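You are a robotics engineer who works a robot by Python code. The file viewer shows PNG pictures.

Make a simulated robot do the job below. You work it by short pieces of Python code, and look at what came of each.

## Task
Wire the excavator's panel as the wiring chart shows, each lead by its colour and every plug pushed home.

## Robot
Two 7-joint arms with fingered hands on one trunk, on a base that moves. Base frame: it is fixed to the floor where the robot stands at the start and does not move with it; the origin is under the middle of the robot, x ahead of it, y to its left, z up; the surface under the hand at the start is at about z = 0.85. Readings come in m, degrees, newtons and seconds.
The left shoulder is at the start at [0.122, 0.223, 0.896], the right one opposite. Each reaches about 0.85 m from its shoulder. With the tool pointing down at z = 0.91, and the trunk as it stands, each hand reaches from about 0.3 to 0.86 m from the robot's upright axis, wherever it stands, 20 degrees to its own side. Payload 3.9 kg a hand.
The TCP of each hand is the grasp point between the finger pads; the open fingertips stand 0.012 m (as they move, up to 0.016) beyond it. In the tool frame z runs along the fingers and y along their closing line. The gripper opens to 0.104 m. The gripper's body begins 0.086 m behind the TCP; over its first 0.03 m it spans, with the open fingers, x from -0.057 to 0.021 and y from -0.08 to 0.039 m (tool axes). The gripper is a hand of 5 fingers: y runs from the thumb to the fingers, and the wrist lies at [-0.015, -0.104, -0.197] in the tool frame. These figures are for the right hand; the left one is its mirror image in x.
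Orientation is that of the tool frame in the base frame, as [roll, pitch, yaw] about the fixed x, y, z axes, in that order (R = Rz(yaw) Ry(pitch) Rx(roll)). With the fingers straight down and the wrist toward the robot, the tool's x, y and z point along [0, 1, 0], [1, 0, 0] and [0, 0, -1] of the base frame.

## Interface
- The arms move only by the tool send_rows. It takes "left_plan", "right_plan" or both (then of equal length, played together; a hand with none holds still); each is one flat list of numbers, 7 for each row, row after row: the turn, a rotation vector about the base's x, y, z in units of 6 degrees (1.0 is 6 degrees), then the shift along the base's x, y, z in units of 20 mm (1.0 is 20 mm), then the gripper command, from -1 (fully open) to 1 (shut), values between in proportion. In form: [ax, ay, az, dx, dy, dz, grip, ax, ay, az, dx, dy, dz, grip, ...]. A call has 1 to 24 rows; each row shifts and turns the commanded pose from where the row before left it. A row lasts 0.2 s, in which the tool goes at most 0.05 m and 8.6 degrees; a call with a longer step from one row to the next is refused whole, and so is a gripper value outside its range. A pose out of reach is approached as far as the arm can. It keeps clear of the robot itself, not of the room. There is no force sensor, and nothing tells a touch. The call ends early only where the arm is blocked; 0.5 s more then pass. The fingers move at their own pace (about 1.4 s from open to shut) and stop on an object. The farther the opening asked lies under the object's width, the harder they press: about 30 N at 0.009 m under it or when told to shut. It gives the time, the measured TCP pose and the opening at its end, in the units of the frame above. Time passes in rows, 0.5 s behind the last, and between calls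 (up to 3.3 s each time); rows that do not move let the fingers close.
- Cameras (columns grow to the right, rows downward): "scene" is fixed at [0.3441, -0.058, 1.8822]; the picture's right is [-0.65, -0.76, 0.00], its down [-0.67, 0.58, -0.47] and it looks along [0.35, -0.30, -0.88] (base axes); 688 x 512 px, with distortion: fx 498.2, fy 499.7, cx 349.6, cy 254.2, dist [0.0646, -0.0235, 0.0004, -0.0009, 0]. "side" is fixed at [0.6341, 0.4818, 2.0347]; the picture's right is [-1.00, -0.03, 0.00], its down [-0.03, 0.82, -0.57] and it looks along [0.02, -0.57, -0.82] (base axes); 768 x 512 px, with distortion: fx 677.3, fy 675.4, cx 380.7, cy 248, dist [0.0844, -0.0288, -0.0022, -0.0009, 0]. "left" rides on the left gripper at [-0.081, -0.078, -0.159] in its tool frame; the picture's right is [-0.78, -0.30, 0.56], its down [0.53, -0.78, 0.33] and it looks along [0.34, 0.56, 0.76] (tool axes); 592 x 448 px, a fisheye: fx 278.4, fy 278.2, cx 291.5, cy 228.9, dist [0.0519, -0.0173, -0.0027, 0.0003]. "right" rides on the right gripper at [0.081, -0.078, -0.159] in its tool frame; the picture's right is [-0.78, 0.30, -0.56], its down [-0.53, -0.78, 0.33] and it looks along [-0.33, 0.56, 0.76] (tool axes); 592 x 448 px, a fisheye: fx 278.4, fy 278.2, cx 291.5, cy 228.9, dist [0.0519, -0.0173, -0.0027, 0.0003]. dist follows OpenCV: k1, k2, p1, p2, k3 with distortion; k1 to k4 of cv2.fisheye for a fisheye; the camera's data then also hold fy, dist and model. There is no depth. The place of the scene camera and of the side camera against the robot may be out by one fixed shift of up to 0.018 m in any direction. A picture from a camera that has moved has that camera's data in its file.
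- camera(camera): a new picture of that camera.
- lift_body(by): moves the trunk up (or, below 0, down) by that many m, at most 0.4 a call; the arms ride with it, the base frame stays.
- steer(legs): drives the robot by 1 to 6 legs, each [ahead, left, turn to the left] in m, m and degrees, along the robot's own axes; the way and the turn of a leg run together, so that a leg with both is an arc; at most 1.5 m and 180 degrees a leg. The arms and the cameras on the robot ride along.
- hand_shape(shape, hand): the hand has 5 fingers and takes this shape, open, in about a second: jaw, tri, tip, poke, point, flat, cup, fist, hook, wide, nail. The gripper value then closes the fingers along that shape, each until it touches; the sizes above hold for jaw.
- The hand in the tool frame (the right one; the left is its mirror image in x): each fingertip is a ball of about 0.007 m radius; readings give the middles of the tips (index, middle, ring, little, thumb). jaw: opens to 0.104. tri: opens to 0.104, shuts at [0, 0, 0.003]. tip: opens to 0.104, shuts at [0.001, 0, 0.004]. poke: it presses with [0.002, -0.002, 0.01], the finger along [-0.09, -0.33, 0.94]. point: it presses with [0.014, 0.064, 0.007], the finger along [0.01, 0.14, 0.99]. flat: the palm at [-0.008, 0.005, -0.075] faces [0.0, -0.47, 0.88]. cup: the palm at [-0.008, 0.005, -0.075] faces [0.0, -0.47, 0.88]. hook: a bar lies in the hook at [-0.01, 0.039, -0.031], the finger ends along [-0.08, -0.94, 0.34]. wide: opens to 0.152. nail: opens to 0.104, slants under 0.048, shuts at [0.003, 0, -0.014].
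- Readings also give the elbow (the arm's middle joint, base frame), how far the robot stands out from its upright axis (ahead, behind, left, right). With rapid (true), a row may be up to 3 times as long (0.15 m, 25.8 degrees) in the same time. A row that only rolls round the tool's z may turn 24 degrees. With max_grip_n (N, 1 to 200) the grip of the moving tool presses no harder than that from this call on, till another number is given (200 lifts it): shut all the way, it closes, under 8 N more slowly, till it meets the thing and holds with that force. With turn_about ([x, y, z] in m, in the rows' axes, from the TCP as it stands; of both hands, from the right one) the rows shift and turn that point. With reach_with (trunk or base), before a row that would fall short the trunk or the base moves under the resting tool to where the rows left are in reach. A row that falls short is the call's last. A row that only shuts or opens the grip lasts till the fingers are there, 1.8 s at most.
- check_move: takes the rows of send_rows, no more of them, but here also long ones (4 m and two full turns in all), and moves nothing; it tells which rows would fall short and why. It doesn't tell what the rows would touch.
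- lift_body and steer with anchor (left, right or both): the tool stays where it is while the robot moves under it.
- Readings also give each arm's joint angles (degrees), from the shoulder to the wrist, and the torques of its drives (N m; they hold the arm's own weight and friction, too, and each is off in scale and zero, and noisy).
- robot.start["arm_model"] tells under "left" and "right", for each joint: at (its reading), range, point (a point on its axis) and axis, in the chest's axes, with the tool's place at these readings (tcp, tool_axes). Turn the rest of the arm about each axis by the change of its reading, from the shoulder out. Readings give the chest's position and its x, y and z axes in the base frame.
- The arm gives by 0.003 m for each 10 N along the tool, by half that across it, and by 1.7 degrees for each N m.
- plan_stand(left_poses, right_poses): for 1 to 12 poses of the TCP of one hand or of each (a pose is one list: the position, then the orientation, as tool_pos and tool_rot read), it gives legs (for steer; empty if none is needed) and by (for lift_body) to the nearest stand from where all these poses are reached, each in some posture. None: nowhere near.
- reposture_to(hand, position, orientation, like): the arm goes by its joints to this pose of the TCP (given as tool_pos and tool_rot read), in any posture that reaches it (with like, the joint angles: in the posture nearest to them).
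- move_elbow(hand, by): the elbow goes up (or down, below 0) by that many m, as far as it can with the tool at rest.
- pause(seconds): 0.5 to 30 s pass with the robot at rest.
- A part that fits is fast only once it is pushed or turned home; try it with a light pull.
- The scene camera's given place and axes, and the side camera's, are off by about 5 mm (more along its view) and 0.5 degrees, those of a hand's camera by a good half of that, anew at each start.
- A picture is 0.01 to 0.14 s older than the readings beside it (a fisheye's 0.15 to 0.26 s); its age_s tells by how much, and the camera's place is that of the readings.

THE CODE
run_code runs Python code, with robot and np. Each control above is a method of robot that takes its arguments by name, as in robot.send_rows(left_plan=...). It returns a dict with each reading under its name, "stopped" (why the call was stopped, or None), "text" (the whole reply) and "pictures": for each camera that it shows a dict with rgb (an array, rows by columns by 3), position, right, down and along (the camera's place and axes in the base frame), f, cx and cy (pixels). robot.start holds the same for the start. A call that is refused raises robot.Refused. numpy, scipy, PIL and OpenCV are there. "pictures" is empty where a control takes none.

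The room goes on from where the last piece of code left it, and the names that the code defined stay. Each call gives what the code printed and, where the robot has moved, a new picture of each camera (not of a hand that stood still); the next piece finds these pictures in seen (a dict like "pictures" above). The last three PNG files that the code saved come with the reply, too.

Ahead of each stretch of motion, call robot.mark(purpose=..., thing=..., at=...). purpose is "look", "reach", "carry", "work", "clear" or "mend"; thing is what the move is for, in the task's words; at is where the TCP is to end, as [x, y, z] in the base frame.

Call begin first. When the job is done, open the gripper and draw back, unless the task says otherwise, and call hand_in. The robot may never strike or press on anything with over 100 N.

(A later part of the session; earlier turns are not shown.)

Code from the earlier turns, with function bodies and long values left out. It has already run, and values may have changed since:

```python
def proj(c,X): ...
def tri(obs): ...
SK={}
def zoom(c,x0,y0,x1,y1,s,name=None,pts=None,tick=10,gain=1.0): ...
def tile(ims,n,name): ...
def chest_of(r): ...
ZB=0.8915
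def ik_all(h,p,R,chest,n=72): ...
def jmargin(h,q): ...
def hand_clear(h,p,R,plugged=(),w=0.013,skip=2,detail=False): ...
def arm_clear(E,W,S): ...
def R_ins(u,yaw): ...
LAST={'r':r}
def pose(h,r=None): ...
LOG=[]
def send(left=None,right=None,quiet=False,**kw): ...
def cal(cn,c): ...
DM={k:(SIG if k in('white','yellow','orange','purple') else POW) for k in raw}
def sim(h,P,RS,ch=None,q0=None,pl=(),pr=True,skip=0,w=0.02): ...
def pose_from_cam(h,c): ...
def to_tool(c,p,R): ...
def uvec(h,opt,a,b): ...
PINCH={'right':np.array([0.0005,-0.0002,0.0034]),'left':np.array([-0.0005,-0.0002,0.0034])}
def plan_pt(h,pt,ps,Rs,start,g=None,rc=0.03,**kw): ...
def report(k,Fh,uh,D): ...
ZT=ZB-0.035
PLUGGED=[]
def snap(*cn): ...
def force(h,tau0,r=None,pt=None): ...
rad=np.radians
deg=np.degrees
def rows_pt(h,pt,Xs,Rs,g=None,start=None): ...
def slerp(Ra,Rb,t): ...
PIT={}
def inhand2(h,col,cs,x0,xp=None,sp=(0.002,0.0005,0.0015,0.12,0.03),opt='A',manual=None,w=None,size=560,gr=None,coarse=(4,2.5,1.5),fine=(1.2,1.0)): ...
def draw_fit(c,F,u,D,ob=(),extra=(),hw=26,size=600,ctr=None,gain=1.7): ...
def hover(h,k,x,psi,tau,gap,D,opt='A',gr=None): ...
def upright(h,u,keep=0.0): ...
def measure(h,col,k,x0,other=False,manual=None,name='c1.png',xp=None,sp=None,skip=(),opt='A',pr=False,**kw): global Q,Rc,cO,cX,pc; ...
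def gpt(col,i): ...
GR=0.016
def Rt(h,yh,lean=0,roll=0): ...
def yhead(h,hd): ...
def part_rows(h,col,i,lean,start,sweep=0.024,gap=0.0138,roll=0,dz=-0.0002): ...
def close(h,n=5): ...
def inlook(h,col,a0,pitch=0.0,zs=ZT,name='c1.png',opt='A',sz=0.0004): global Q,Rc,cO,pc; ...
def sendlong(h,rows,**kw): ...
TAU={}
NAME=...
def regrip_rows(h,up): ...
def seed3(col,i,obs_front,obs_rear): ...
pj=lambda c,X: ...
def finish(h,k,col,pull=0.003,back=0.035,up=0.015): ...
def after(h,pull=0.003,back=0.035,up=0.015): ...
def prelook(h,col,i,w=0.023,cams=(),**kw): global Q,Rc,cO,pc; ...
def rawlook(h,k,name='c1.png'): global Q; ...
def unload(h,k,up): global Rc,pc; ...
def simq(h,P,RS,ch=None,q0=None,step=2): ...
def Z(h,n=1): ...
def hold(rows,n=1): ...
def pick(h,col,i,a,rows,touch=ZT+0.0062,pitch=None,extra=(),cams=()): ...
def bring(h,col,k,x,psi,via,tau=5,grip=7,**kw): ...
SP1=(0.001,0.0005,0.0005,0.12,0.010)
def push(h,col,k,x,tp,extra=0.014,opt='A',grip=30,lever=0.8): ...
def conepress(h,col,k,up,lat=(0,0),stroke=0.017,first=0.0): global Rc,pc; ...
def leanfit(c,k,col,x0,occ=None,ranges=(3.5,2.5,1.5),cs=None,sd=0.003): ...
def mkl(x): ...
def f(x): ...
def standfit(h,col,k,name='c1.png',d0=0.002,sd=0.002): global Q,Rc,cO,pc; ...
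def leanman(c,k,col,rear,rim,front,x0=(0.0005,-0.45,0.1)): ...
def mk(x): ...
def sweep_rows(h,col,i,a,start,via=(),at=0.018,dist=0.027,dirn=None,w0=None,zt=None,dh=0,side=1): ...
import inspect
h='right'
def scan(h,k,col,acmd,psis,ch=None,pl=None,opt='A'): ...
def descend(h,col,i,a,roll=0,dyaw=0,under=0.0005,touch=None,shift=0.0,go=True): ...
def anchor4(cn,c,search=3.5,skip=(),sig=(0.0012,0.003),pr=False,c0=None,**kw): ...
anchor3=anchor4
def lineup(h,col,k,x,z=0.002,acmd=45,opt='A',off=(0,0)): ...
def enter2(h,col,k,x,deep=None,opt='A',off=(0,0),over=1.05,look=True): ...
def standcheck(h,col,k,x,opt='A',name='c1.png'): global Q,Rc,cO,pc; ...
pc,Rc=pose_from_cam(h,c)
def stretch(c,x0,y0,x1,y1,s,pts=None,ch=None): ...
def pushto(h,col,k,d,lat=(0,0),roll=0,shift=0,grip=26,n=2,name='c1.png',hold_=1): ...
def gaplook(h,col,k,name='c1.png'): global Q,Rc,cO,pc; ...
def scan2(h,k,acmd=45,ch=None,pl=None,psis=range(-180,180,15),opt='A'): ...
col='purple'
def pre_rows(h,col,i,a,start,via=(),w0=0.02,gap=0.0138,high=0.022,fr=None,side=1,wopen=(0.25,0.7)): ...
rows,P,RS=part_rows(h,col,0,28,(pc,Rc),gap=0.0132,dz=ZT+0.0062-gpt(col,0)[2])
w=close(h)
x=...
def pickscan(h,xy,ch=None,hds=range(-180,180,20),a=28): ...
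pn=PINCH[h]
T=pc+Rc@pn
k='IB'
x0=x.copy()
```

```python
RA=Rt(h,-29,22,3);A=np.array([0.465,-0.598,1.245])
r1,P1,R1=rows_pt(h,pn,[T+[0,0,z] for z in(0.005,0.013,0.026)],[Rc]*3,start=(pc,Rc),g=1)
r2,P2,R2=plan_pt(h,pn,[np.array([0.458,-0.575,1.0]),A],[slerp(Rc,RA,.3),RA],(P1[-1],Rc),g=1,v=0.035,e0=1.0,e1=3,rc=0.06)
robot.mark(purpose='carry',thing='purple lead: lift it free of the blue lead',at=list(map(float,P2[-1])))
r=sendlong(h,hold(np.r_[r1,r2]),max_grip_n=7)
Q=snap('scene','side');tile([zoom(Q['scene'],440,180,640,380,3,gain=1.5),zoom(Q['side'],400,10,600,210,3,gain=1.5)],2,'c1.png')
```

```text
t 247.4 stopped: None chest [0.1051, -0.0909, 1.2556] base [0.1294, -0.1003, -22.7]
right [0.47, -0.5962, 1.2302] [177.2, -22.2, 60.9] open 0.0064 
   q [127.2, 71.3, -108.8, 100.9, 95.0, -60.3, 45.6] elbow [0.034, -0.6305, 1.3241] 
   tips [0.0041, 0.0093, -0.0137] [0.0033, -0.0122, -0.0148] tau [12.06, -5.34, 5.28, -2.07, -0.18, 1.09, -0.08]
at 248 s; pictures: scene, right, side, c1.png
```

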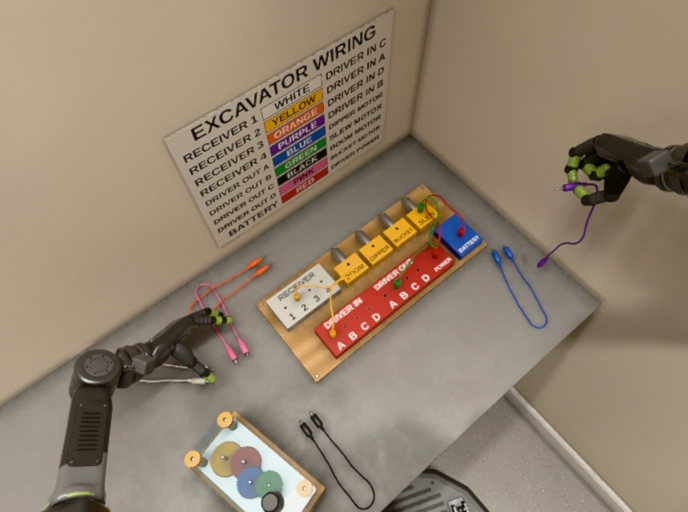

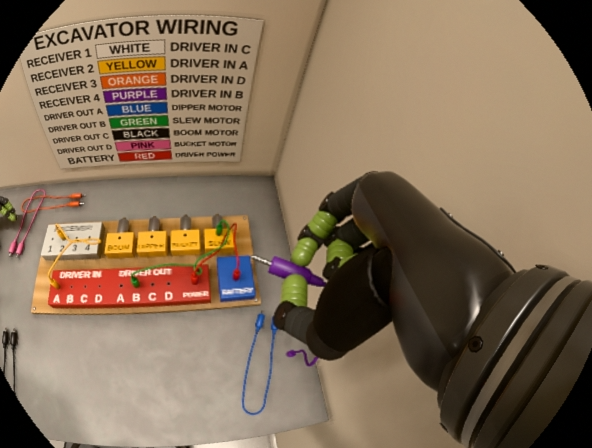

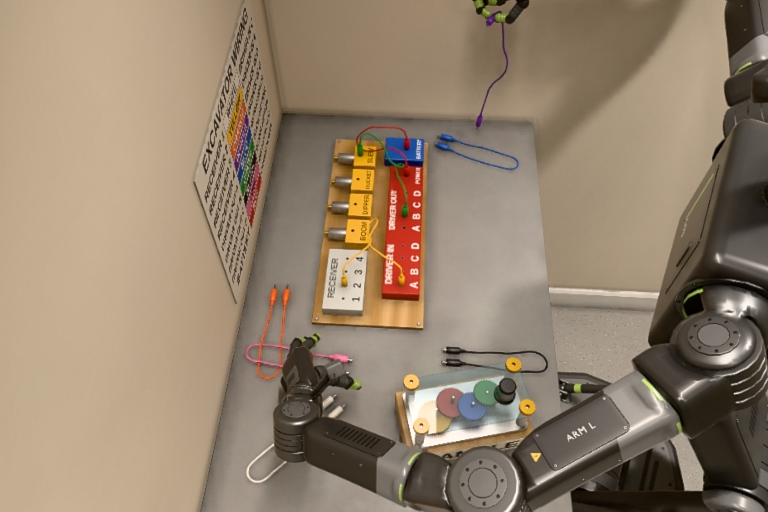

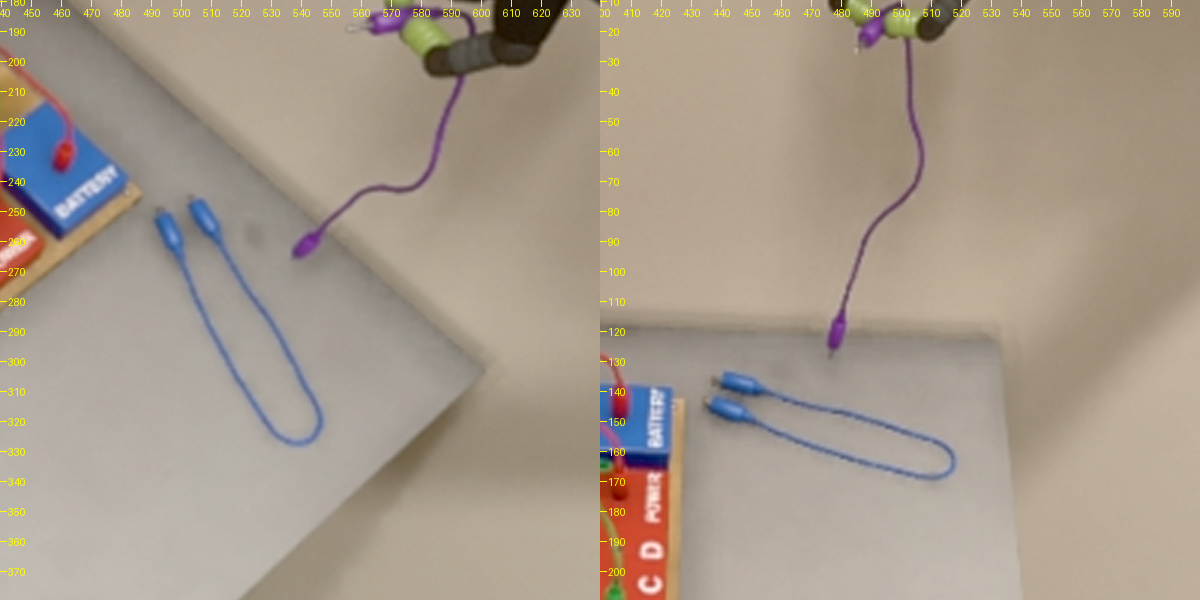

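```python
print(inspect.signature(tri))
Q=snap('scene','side','right');cS,cD=cal('scene',Q['scene']),cal('side',Q['side'])
tile([zoom(Q['scene'],520,240,565,285,10,gain=1.5),zoom(Q['side'],455,95,500,140,10,gain=1.5)],2,'c1.png')
x,F,u=measure(h,col,k,x.copy(),xp=x.copy(),sp=SP1,name='c2.png')
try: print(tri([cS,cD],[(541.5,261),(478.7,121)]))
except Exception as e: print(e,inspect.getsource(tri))
```

```text
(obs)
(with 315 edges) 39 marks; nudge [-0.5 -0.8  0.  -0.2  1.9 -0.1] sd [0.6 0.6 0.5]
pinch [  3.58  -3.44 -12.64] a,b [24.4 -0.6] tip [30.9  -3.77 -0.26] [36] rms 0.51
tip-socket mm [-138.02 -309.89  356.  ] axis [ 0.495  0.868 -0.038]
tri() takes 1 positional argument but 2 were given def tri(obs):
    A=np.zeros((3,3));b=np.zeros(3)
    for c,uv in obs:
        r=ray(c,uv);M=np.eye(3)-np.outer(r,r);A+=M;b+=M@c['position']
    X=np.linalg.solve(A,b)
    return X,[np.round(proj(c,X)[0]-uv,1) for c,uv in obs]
at 249 s; pictures: c1.png, c2.png
```

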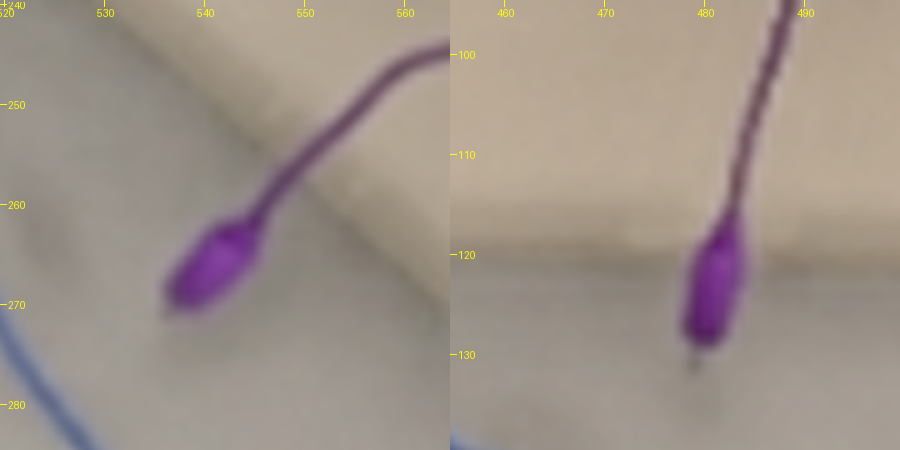

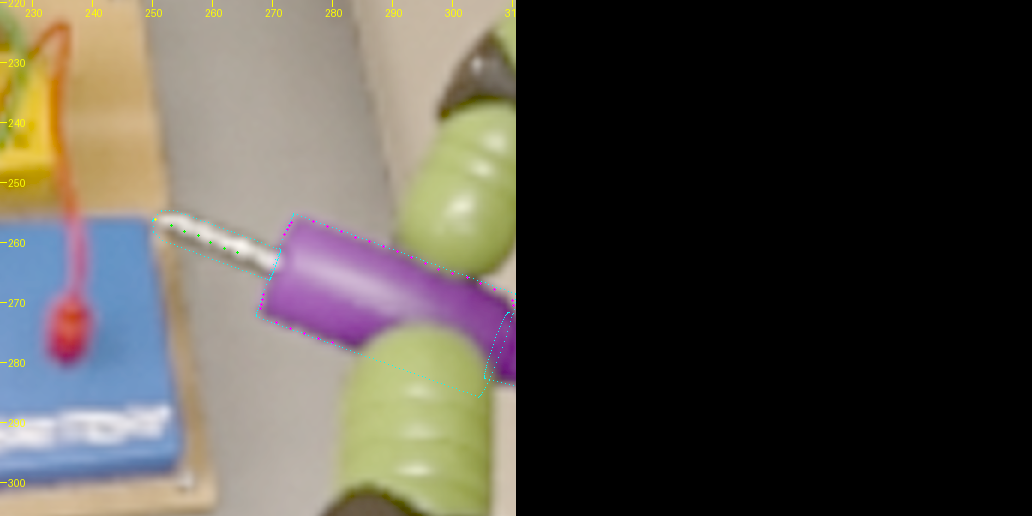

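```python
print(tri([(cS,(536,271)),(cD,(478.8,131.3))]),tri([(cS,(544.5,262)),(cD,(482.7,116))]),pc+Rc@pn)
```

```text
(array([ 0.4435, -0.6599,  0.885 ]), [array([-0. , -0.1]), array([0., 0.])]) (array([ 0.4407, -0.6585,  0.9352]), [array([-0. , -0.1]), array([0.1, 0.1])]) [ 0.4652 -0.5985  1.2441]
at 249 s; pictures: none, as the robot has not moved
```

```python
x0=x.copy();x0[3]=rad(26)
ph,Rh=hover(h,k,x0,40,45-26,0.008,DM[col]);Hh=ph+Rh@pn
rows,P,RS=plan_pt(h,pn,[np.array([0.50,-0.375,1.228]),np.array([0.565,-0.305,1.09]),Hh+[0,0,0.05],Hh],[slerp(Rc,Rh,f) for f in(.15,.55,.97,1)],(pc,Rc),g=1,v=0.03,e0=2.5,e1=3,rc=0.05)
q=sim(h,P,RS,pl=PLUGGED)
robot.mark(purpose='carry',thing='purple plug to DRIVER IN B',at=list(map(float,P[-1])))
r=sendlong(h,hold(rows),max_grip_n=7)
x,F,u=measure(h,col,k,x0.copy(),xp=x0.copy(),sp=SP1)
```

```text
right 23 rows; joint margin [41 37 36 33 30 27 25 23 23 22 23 24 25 27 30 30 28 26 23 21 20 20 20] 
 arm [ 29  31  32  34  37  42  48  56  66  75  85  96 109 123 137 151 165 180 194 208 212 214 210] 
 hand [ 60  78 108 138 168 198 228 257 284 282 259 237 216 191 165 141 117  93  70  47  29  22  20] 
 q end [  91.    6. -127.   93.   17.  -54.   56.]
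t 254.5 stopped: None chest [0.1078, -0.0887, 1.2533] base [0.1294, -0.1003, -22.7]
right [0.6345, -0.2733, 0.9167] [179.1, 45.3, 129.7] open 0.0053 
   q [84.2, 11.0, -117.6, 94.8, 14.6, -57.4, 45.5] elbow [0.337, -0.4797, 1.2122] 
   tips [0.0028, 0.0083, -0.0129] [0.0033, -0.0122, -0.0148] tau [19.15, 0.32, 4.23, 0.21, -1.01, -0.23, -0.04]
20 marks; nudge [-1.   0.3 -1.3 -1.6 -0.9  0.6] sd [0.1 0.1 0.2]
pinch [  3.99  -3.92 -11.42] a,b [ 0.8 -0.7] tip [ 33.98  -4.3  -11.02] [37] rms 0.84
tip-socket mm [-7.49  9.52 12.96] axis [-0.452  0.528 -0.719]
at 255 s; pictures: scene, right, side, c1.png
```

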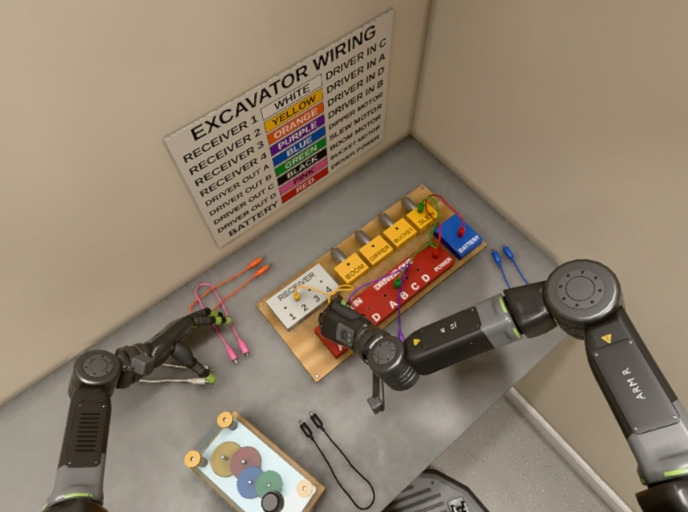

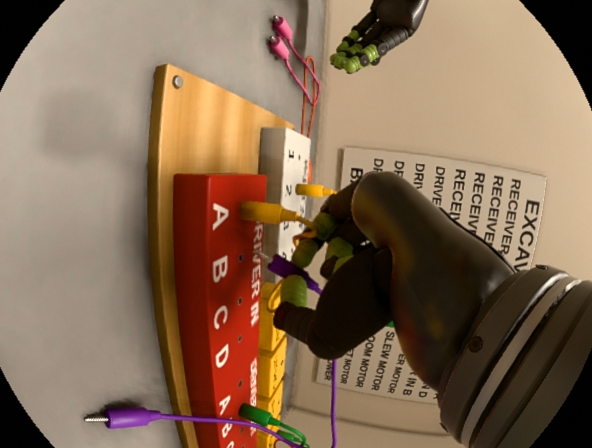

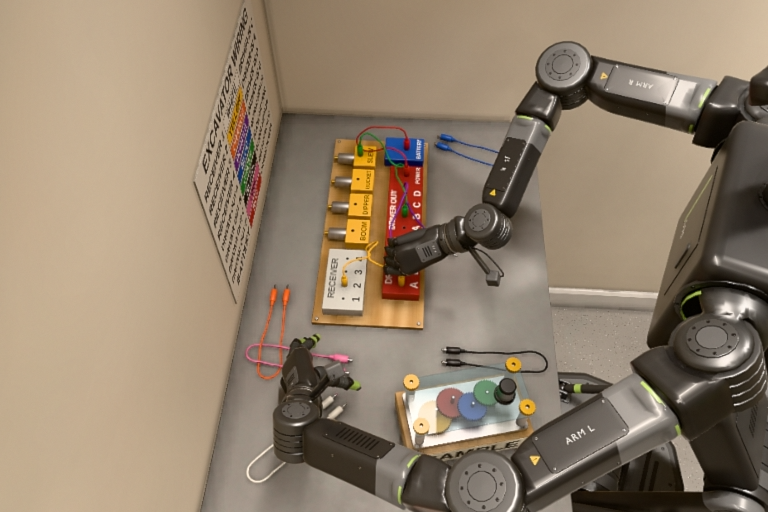

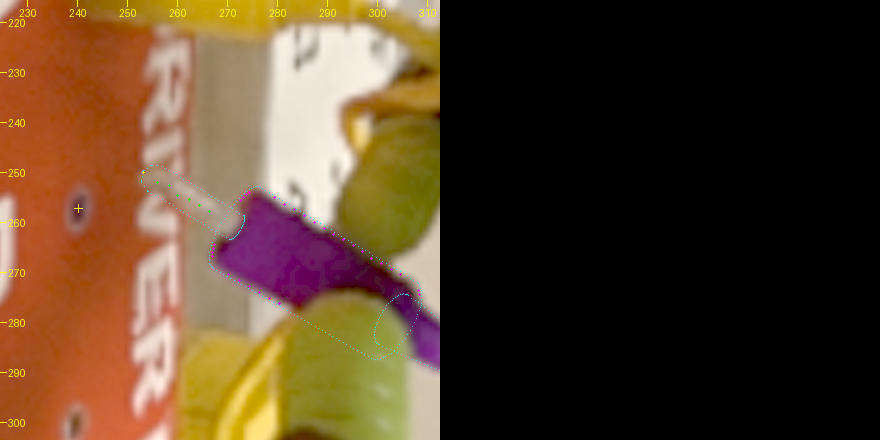

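```python
xp=np.array([0.0036,-0.0032,-0.0128,0.05,0]);x,F,u=measure(h,col,k,x.copy(),xp=xp,sp=(0.001,0.0004,0.0008,0.4,0.02))
D=DM[col];B=x[:3]+u*(GR+D['Lp']-D['rp'])
for acmd in(20,25,30,35):
    for psi in(30,40,48):
        R=R_ins(uvec(h,'A',rad(acmd),x[4]),psi);p=SK[k]-[0,0,0.001]-R@B
        print(acmd,psi,hand_clear(h,p,R,PLUGGED,0.012,0,True))
Q=snap('scene','side');tile([zoom(Q['scene'],320,240,440,360,5,gain=1.5),zoom(Q['side'],350,160,470,280,5,gain=1.5)],2,'c2.png')
```

```text
20 marks; nudge [-1.   0.3 -1.3 -1.6 -0.9  0.6] sd [0.1 0.1 0.2]
pinch [  3.49  -3.27 -10.19] a,b [-0.2 -1.2] tip [ 33.48  -3.88 -10.28] [36] rms 0.77
tip-socket mm [-6.6   9.11 12.79] axis [-0.465  0.531 -0.708]
20 30 {'table': (12.0, 32), 'blocks': (20.7, 0), 'plugs': (-1.4, 28)}
20 40 {'table': (12.0, 32), 'blocks': (20.7, 0), 'plugs': (3.8, 28)}
20 48 {'table': (12.0, 32), 'blocks': (20.7, 0), 'plugs': (6.2, 10)}
25 30 {'table': (26.6, 32), 'blocks': (20.1, 0), 'plugs': (-1.5, 28)}
25 40 {'table': (26.6, 32), 'blocks': (20.1, 0), 'plugs': (3.1, 28)}
25 48 {'table': (26.6, 32), 'blocks': (20.1, 0), 'plugs': (6.2, 4)}
30 30 {'blocks': (19.2, 0), 'plugs': (-0.6, 28)}
30 40 {'blocks': (19.2, 0), 'plugs': (3.3, 28)}
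30 48 {'blocks': (19.2, 0), 'plugs': (5.7, 4)}
35 30 {'blocks': (18.2, 0), 'plugs': (1.2, 28)}
35 40 {'blocks': (18.2, 0), 'plugs': (4.2, 28)}
35 48 {'blocks': (18.2, 0), 'plugs': (6.2, 4)}
at 255 s; pictures: c1.png, c2.png
```

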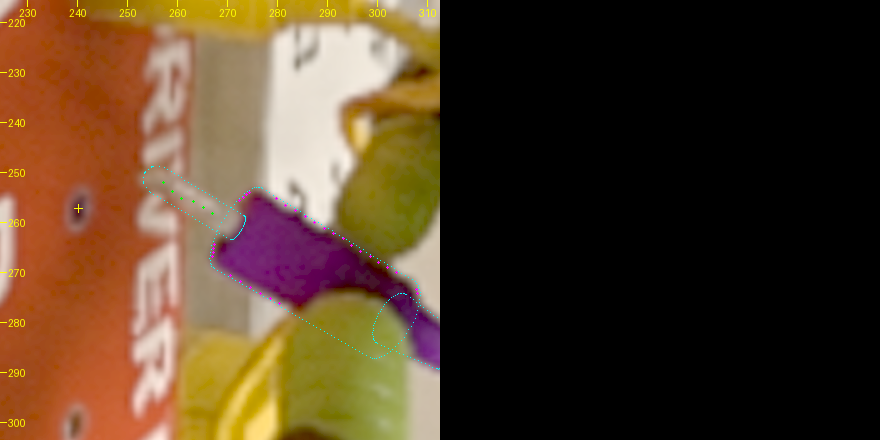

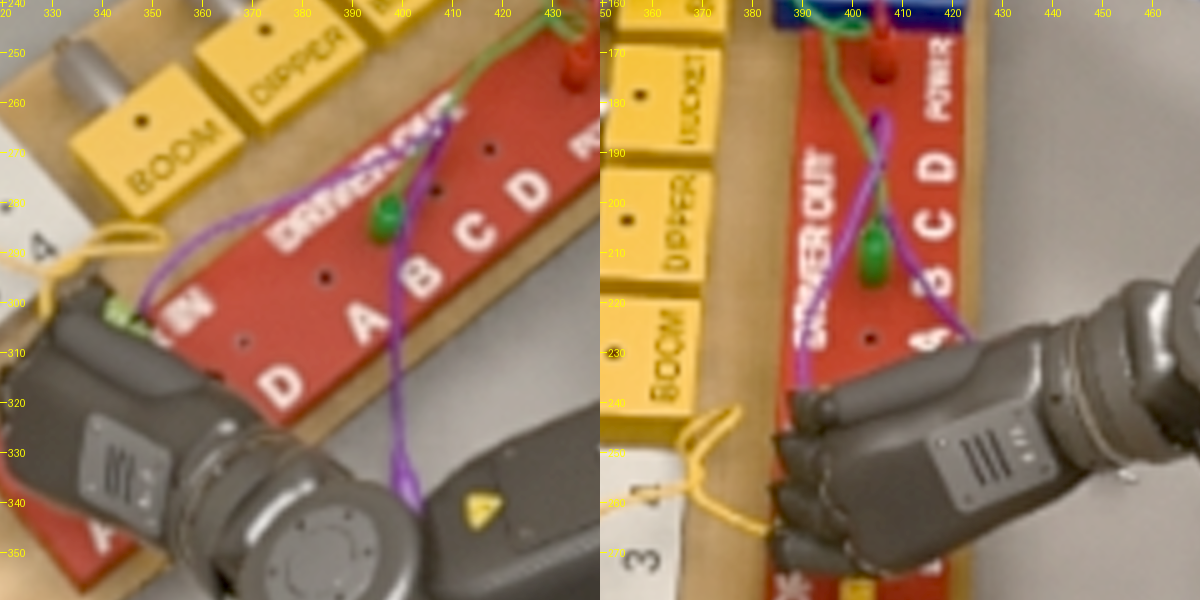

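```python
x[:3]=[0.0037,-0.0035,-0.0108];u=uvec(h,'A',x[3],x[4]);B=x[:3]+u*(GR+D['Lp']-D['rp']);b0=pc+Rc@B
Rn=R_ins(uvec(h,'A',rad(29),x[4]),43);S=SK[k]+[0,0,0.0048];fr=[.3,.65,.92,1]
rows,P,RS=rows_pt(h,B,[b0+(S-b0)*[f,f,f**2] for f in fr],list(slerp(Rc,Rn,fr)),start=(pc,Rc))
robot.mark(purpose='work',thing='purple plug into DRIVER IN B',at=list(map(float,P[-1])))
r=send(right=hold(rows),quiet=True);print(r['right_opening'])
x,F,u=measure(h,col,k,x.copy(),xp=x.copy(),sp=(0.001,0.0004,0.0008,0.2,0.02))
QL=snap('left');cX=anchor3('left',QL['left'],3.5,pr=True);Fw=pc+Rc@F;uw=Rc@u
draw_fit(cX,Fw,uw,D,(),[SK[k]],hw=40,ctr=Fw,gain=2.0,size=700).save('c2.png')
```

```text
0.0052
9 marks; nudge [  0.7   1.3  -1.1   0.7   0.2 -11.8] sd [0.3 0.3 0.2]
pinch [  3.36  -3.5  -11.08] a,b [ 1.7 -1.2] tip [ 33.35  -4.11 -10.2 ] [36] rms 0.45
tip-socket mm [ 0.58 -2.16  4.58] axis [-0.312  0.34  -0.887]
left nudge [-0.7 -0.6  1.4  3.  -0.6 -0.8] sd [0.3 0.2 0.3 0.6 0.9 0.5] sR1(-0.1,-0.0) lR1(-0.0,0.0) tR1(-0.0,-0.1) lR2(0.0,-0.0) tR2(-0.1,0.1) lR3(0.1,0.0) tR3(-0.0,-0.0) sR4(0.1,0.1) lR4(0.1,0.1) tR4(0.1,-0.1) lIA(0.0,0.1) tIA(-0.0,-0.2) lIB(0.2,0.1) tIB(-0.5,-0.1) tID(-0.3,-0.1) tOA(-0.0,-0.0) tOB(-0.1,-0.2) tOC(-0.1,-0.2) sOD(-0.2,-0.1) tOD(0.0,-0.3) l0BAT(-0.7,-0.7) sBOOM(0.1,0.1) l0BOOM(0.1,0.1) sDIP(0.1,0.1) l0DIP(-0.0,0.4) l1DIP(0.1,-0.1) sBUC(0.0,-0.1) l0BUC(-0.1,0.4) l1SLEW(0.2,0.0)
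at 256 s; pictures: scene, right, side, c1.png, c2.png
```

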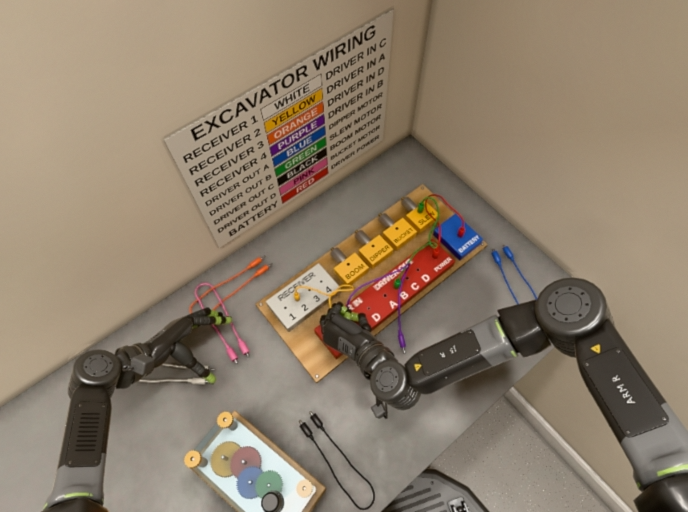

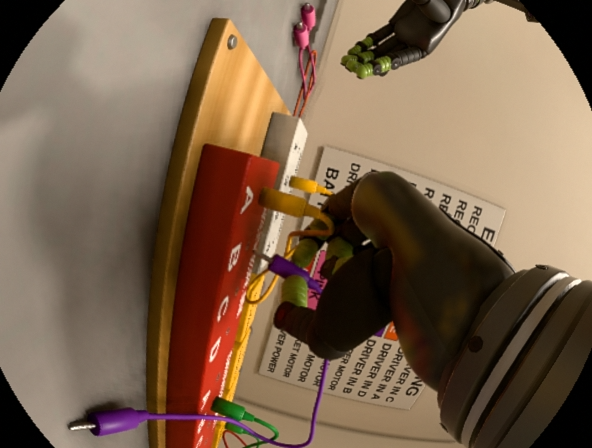

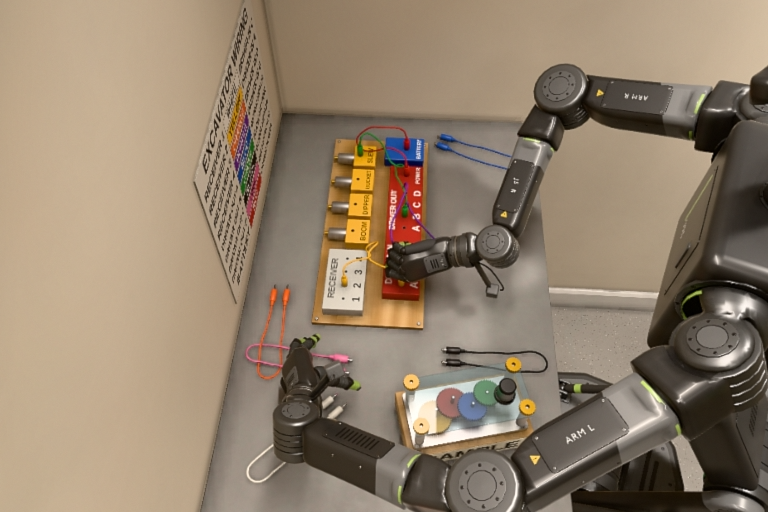

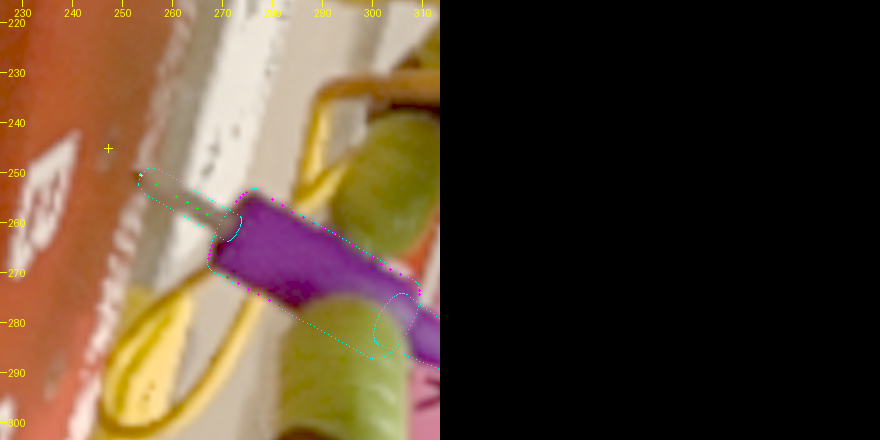

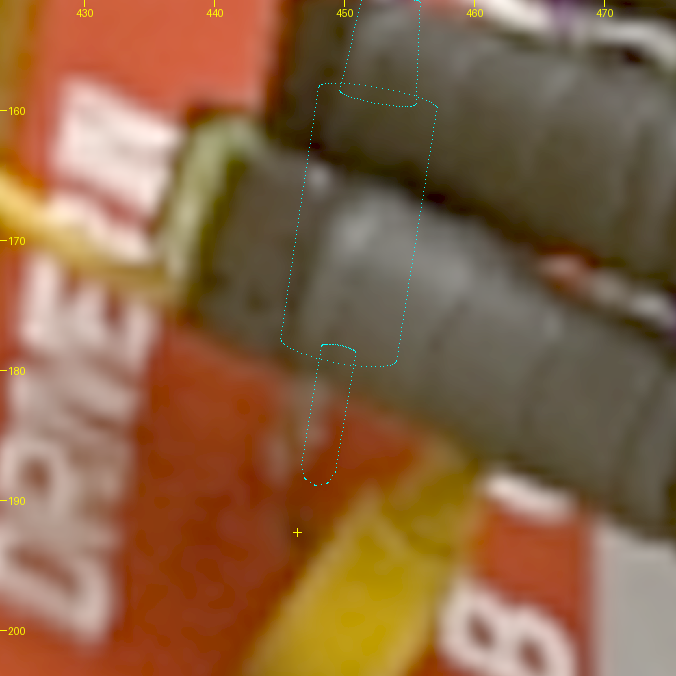

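```python
def stack(cn,n=4):
    qs=[snap(cn)[cn] for _ in range(n)];c=dict(qs[-1]);c['rgb']=np.mean([q['rgb'].astype(float) for q in qs],0).round().astype(np.uint8);return c
cX=anchor3('left',stack('left'),3.5);cO=anchor3(h,stack(h),pr=True);pc,Rc=pose_from_cam(h,cO);Fw=pc+Rc@F;uw=Rc@u
a=stretch(cX,436,174,460,200,22,pts=list(proj(cX,[SK[k]]))+[tuple(p_)+((255,0,255),) for p_ in proj(cX,[Fw+uw*t for t in(0,.006,.01225)])])
b=stretch(cO,238,236,278,272,15,pts=list(proj(cO,[SK[k]]))+[tuple(p_)+((255,0,255),) for p_ in proj(cO,[Fw+uw*t for t in(0,.006,.01225)])])
tile([a,b],2,'c1.png');print(force(h,np.array(LOG[-2][3]['right_joint torques']))[0],pose(h)[0]-pc)
```

```text
right nudge [-0.8  0.2 -0.6  2.7  0.8 -2.2] sd [0.5 0.3 0.2 0.9 1.5 2.5] lIA(-0.1,0.0) lIB(0.2,-0.2) lIC(-0.1,0.1) tIC(-0.1,0.4) lID(0.0,-0.0) tID(-0.0,0.2) lOA(0.1,-0.1) sBOOM(0.1,-1.9)
[ 3.1 -0.1 -1.2] [-0.0006  0.0011  0.0001]
at 256 s; pictures: c1.png
```

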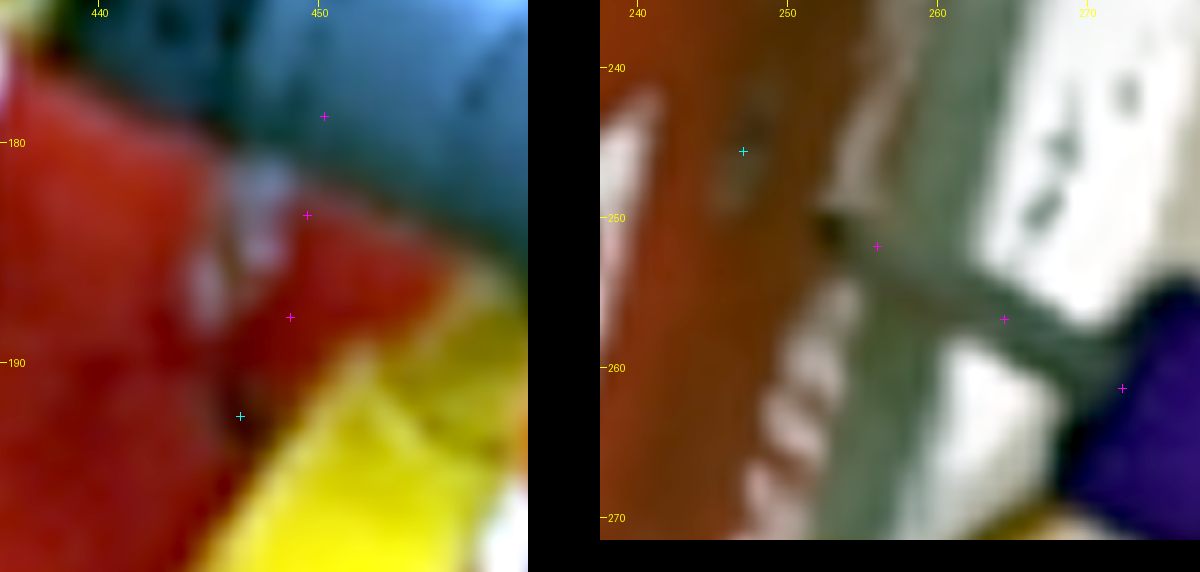

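```python
Bw,res=tri([(cO,(254.9,251.8)),(cX,(445.7,186.7))]);print('ball-socket',np.round((Bw-SK[k])*1000,1),res,'tool',np.round(Rc.T@(Bw-pc)*1000,1))
cs=[to_tool(cO,pc,Rc),to_tool(cX,pc,Rc)]
for zp in(-0.0128,-0.0108):
    xp=np.array([0.0036,-0.0033,zp,0.1,0])
    x2,F2,u2,OB=inhand2(h,col,cs[:1]+[cs[1]],x.copy(),xp,(0.001,0.0006,0.0012,0.4,0.06),manual={0:np.array([254.9,251.8]),1:np.array([445.7,186.7])});report(k,F2,u2,D)
tile([draw_fit(c,F2,u2,D,ob,[Rc.T@(SK[k]-pc)],hw=28,ctr=F2+u2*0.002,gain=2.2,size=520) for c,ob in zip(cs,OB)],2,'c1.png')
```

```text
ball-socket [ 4.1 -3.8  5. ] [array([0.1, 0.1]), array([-0.,  0.])] tool [31.  -2.3 -6.3]
pinch [  3.21  -2.95 -10.76] a,b [9.  1.1] tip [32.83 -2.36 -6.05] [35, 5] rms 0.84
tip-socket mm [ 3.6  -3.28  3.26] axis [-0.206  0.281 -0.937]
pinch [  3.14  -3.07 -10.33] a,b [8.  1.5] tip [32.84 -2.3  -6.14] [35, 4] rms 0.62
tip-socket mm [ 3.59 -3.18  3.3 ] axis [-0.213  0.297 -0.931]
at 256 s; pictures: c1.png
```

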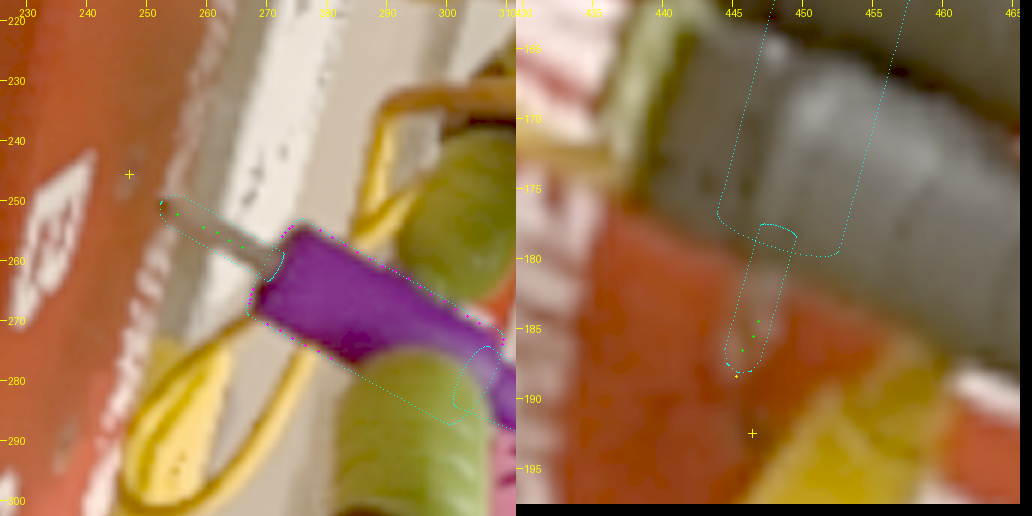

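```python
x=x2.copy();u=uvec(h,'A',x[3],x[4]);F=x[:3]+u*GR;B=Rc.T@(Bw-pc)
rows,P,RS=rows_pt(h,B,[SK[k]+[0.0012,-0.0012,0.0042],SK[k]+[0,0,0.003]],[Rc]*2,start=(pc,Rc))
r=send(right=hold(rows),quiet=True);print(r['right_opening'])
def twolook(h,k,B,F,u,D,n=3):
    global cO,cX,pc,Rc
    o='left' if h=='right' else 'right';cX=anchor3(o,stack(o,n),3.5,skip=(k,));cO=anchor3(h,stack(h,n),skip=(k,));pc,Rc=pose_from_cam(h,cO);Bw=pc+Rc@B;uw=Rc@u
    print('ball-socket by the model',np.round((Bw-SK[k])*1000,1),'nudge',np.round(cO['nudge']*1000,1));ims=[]
    for c,hw in((cO,18),(cX,12)):
        m=np.round(proj(c,Bw)[0]).astype(int);print(np.round(proj(c,Bw)[0],1),np.round(proj(c,SK[k])[0],1))
        ims.append(stretch(c,m[0]-hw,m[1]-hw,m[0]+hw,m[1]+hw,264//hw,pts=list(proj(c,[SK[k]]))+[tuple(p_)+((255,0,255),) for p_ in proj(c,[Bw,Bw-uw*0.008])]))
    tile(ims,2,'c1.png')
twolook(h,k,B,F,u,D)
```

```text
0.0052
ball-socket by the model [ 0.5 -0.6  1.6] nudge [ 0.6 -1.1 -1.5 -0.1 -2.9 -3.2]
[255.  251.9] [252.6 250.5]
[446.7 191.1] [446.4 192.4]
at 257 s; pictures: scene, right, side, c1.png
```

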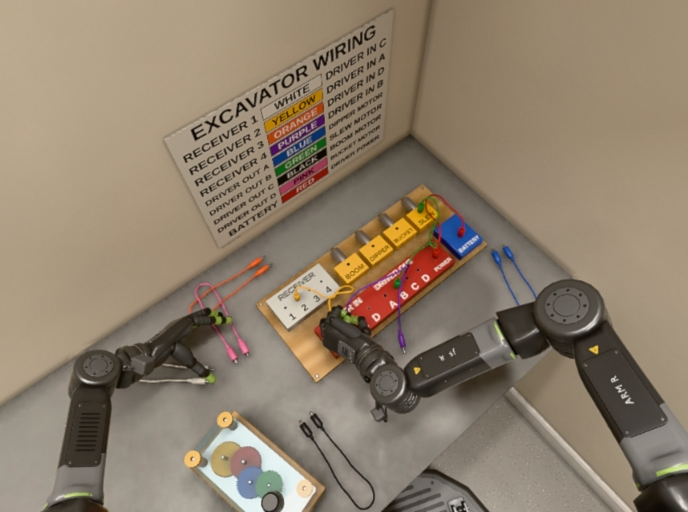

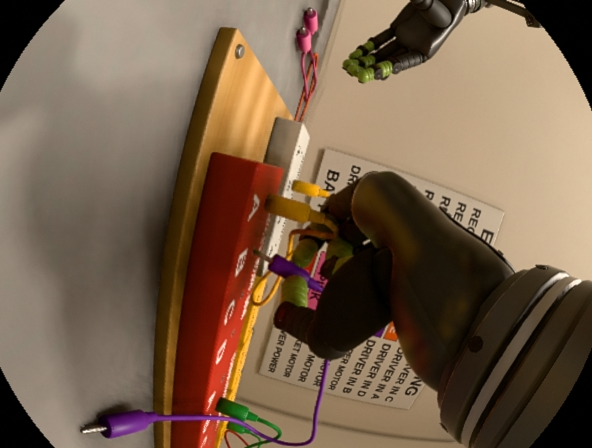

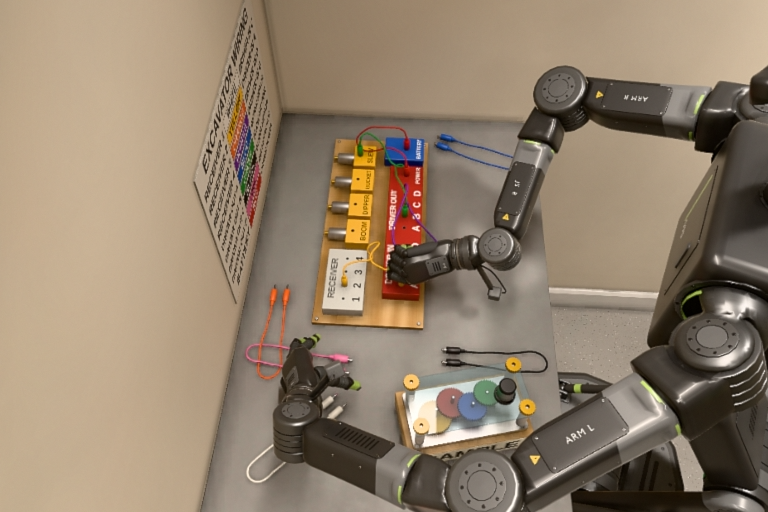

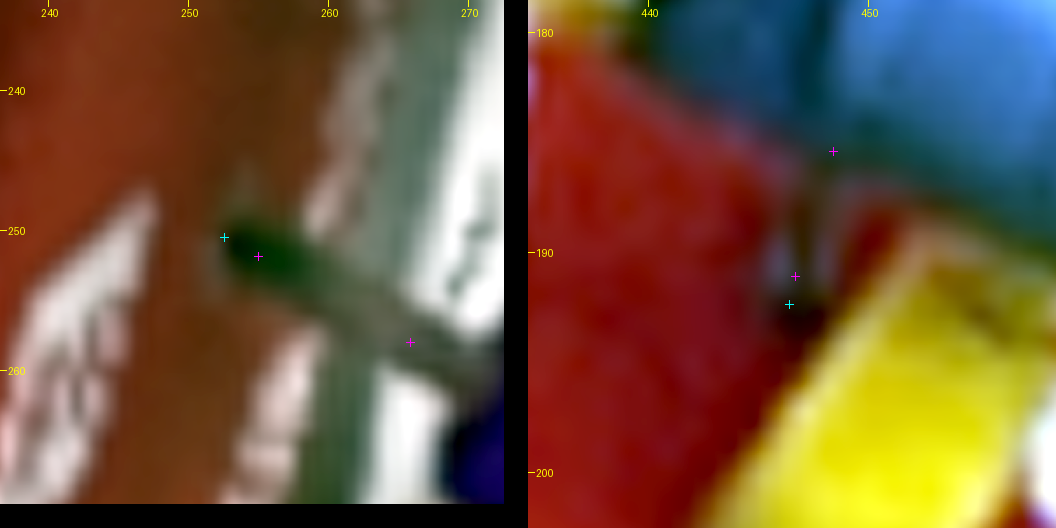

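```python
def enter3(h,col,k,x,B,acmd=45,d0=0.0016,d1=0.004,opt='A',off=(0,0),over=1.05):
    """set the pin's tip in the hole as it leans, then stand the plug up over the hole while it sinks"""
    G=x[:3];Lb=np.linalg.norm(B-G);w=Rc@(B-G)/Lb;S=SK[k]+np.r_[off,0];z0=(pc+Rc@B)[2]-ZB;rp=DM[col]['rp'];Rn=upright(h,uvec(h,opt,rad(acmd),x[4]))
    zs=([0.5*(z0+rp)] if z0>rp+0.002 else [])+[0.0006,-d0];Xs=[S+[0,0,z]-w*Lb for z in zs];Rs=[Rc]*len(zs);n=2 if deg(np.arccos(np.clip((np.trace(Rn@Rc.T)-1)/2,-1,1)))<10 else 3
    for f in np.arange(1,n+1)/n:
        l=w[:2]*(1-f*over);Xs.append(S+[0,0,-d0-(d1-d0)*f]-np.r_[l,-np.sqrt(1-l@l)]*Lb);Rs.append(slerp(Rc,Rn,f))
    rows,P,RS=rows_pt(h,G,Xs,Rs,start=(pc,Rc))
    robot.mark(purpose='work',thing='%s plug into %s'%(col,NAME[k]),at=list(map(float,P[-1])))
    TAU[h]=np.array(LAST['r'][h+'_joint torques']);r=send(**{h:hold(rows)},quiet=True);print('force',force(h,TAU[h])[0],'opening',r[h+'_opening'])
enter3(h,col,k,x,B,acmd=40)
g,e,im=gaplook(h,col,k,None);cX=anchor3('left',stack('left',2),3.5,skip=(k,));m=np.round(proj(cX,SK[k]+[0,0,0.012])[0]).astype(int)
tile([im,stretch(cX,m[0]-20,m[1]-22,m[0]+20,m[1]+22,10,pts=list(proj(cX,[SK[k]+[0,0,z] for z in(0,.01,.02,.03)])))],2,'c1.png')
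```

```text
force [-0.7 -2.7  2.7] opening 0.0049
16 marks; nudge [-1.3 -0.8 -1.9 -0.8 -3.4 -0.3] pinch-socket [-2.1  2.8 26.8]
edges at [(np.float64(11.3), 137), (np.float64(7.9), 90), (np.float64(-4.7), 65)]
at 259 s; pictures: scene, right, side, c1.png
```

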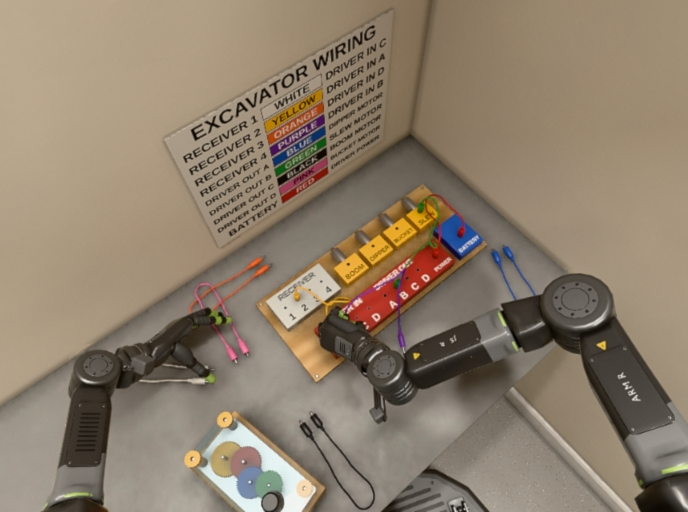

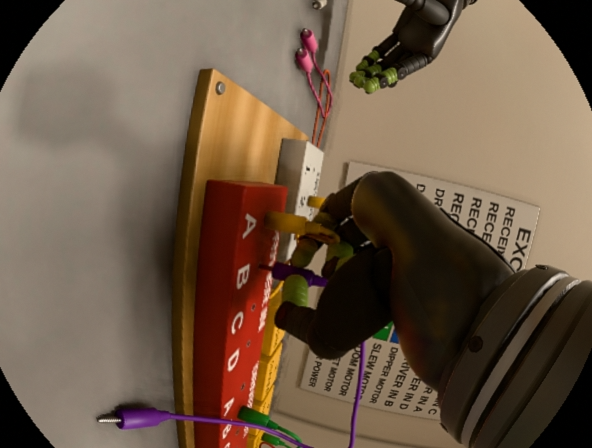

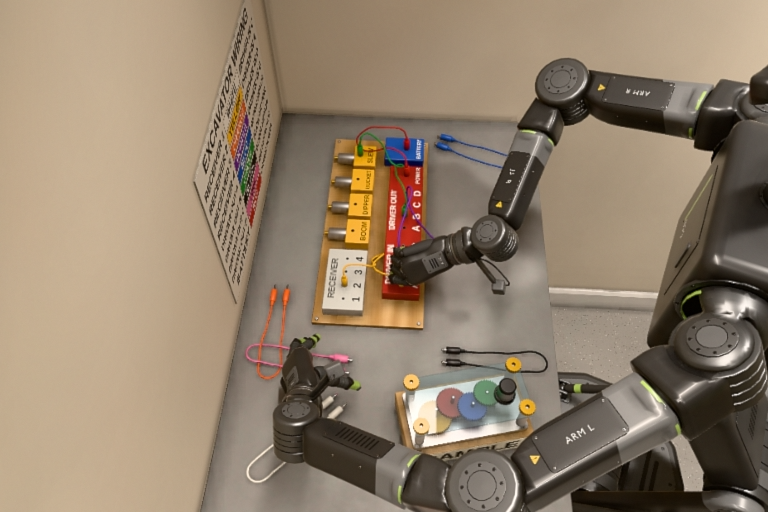

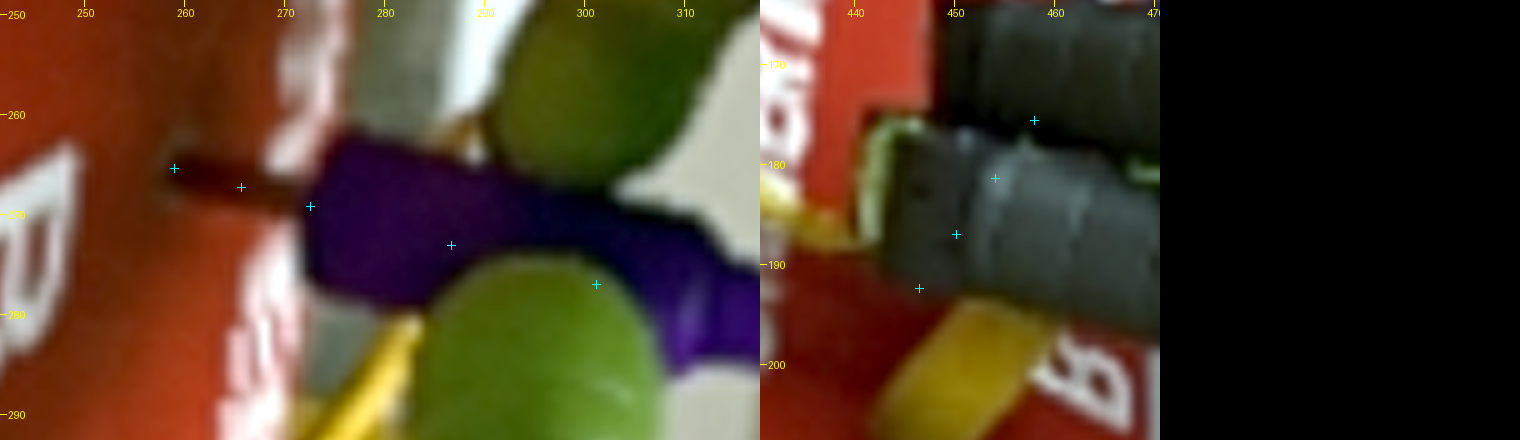

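```python
g,e,im=pushto(h,col,k,0.0055,lat=(0.0004,-0.0009),grip=9)
```

```text
force [-2.9 -3.5  8.6] opening 0.0053 tips [0.0028, 0.0086, -0.0139] [0.0009, -0.0124, -0.0165] None
15 marks; nudge [-0.1 -0.6 -1.8 -1.9 -2.4 -1.7] pinch-socket [-0.5  2.5 23.6]
edges at [(np.float64(10.5), 155), (np.float64(7.6), 105), (np.float64(-4.3), 85)]
at 259 s; pictures: scene, right, side, c1.png
```

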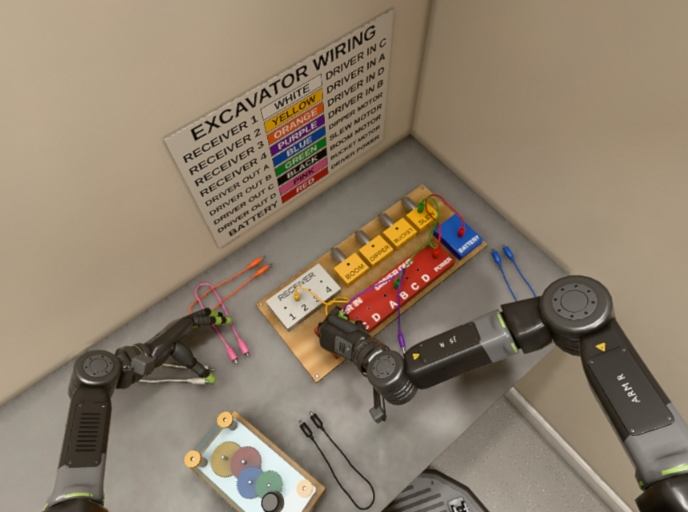

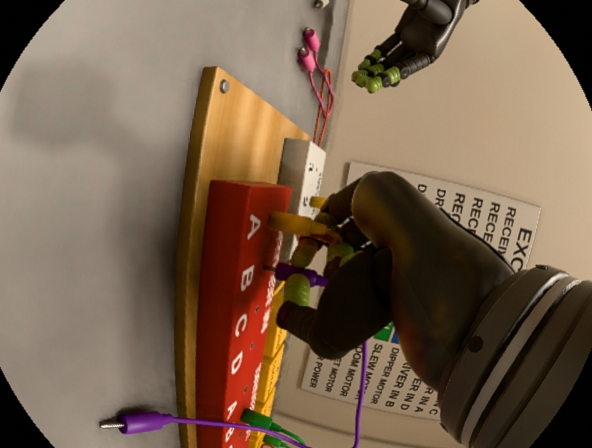

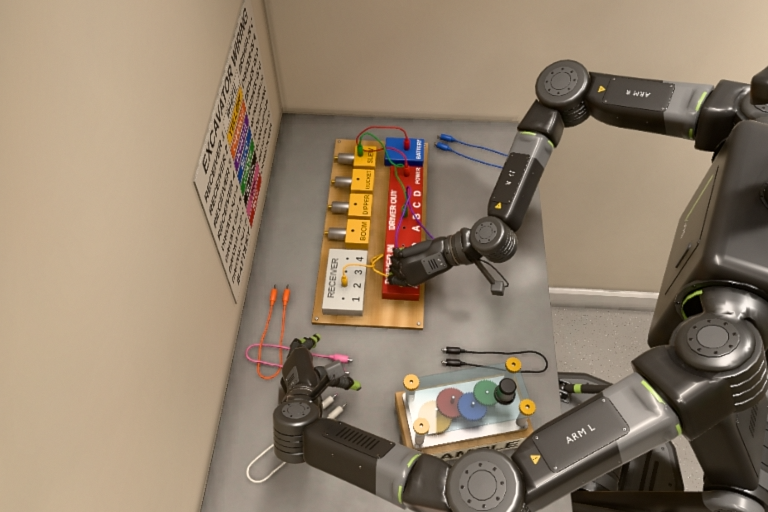

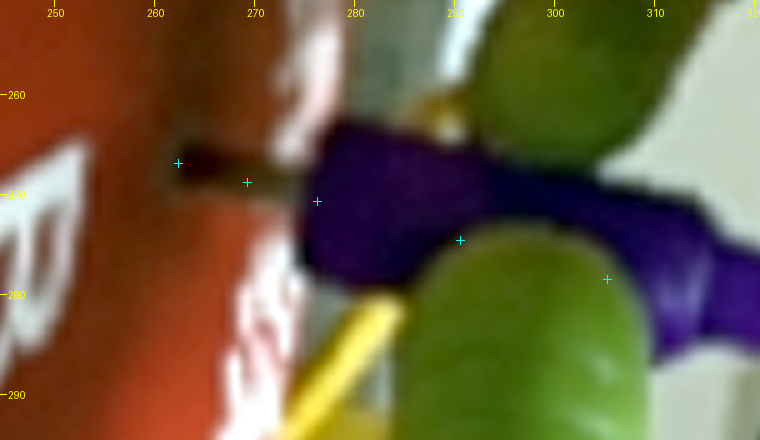

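```python
g,e,im=pushto(h,col,k,0.0005,lat=(-0.0017,-0.0009),roll=2,grip=9)
```

```text
force [-0.3 -1.2  5.5] opening 0.0052 tips [0.0028, 0.0086, -0.0139] [0.001, -0.011, -0.016] None
15 marks; nudge [ 0.4 -0.2 -1.7 -1.1 -2.1 -1.3] pinch-socket [-2.1  1.7 22.7]
edges at [(np.float64(9.8), 160), (np.float64(7.1), 103), (np.float64(-4.1), 67)]
at 261 s; pictures: scene, side, c1.png
```

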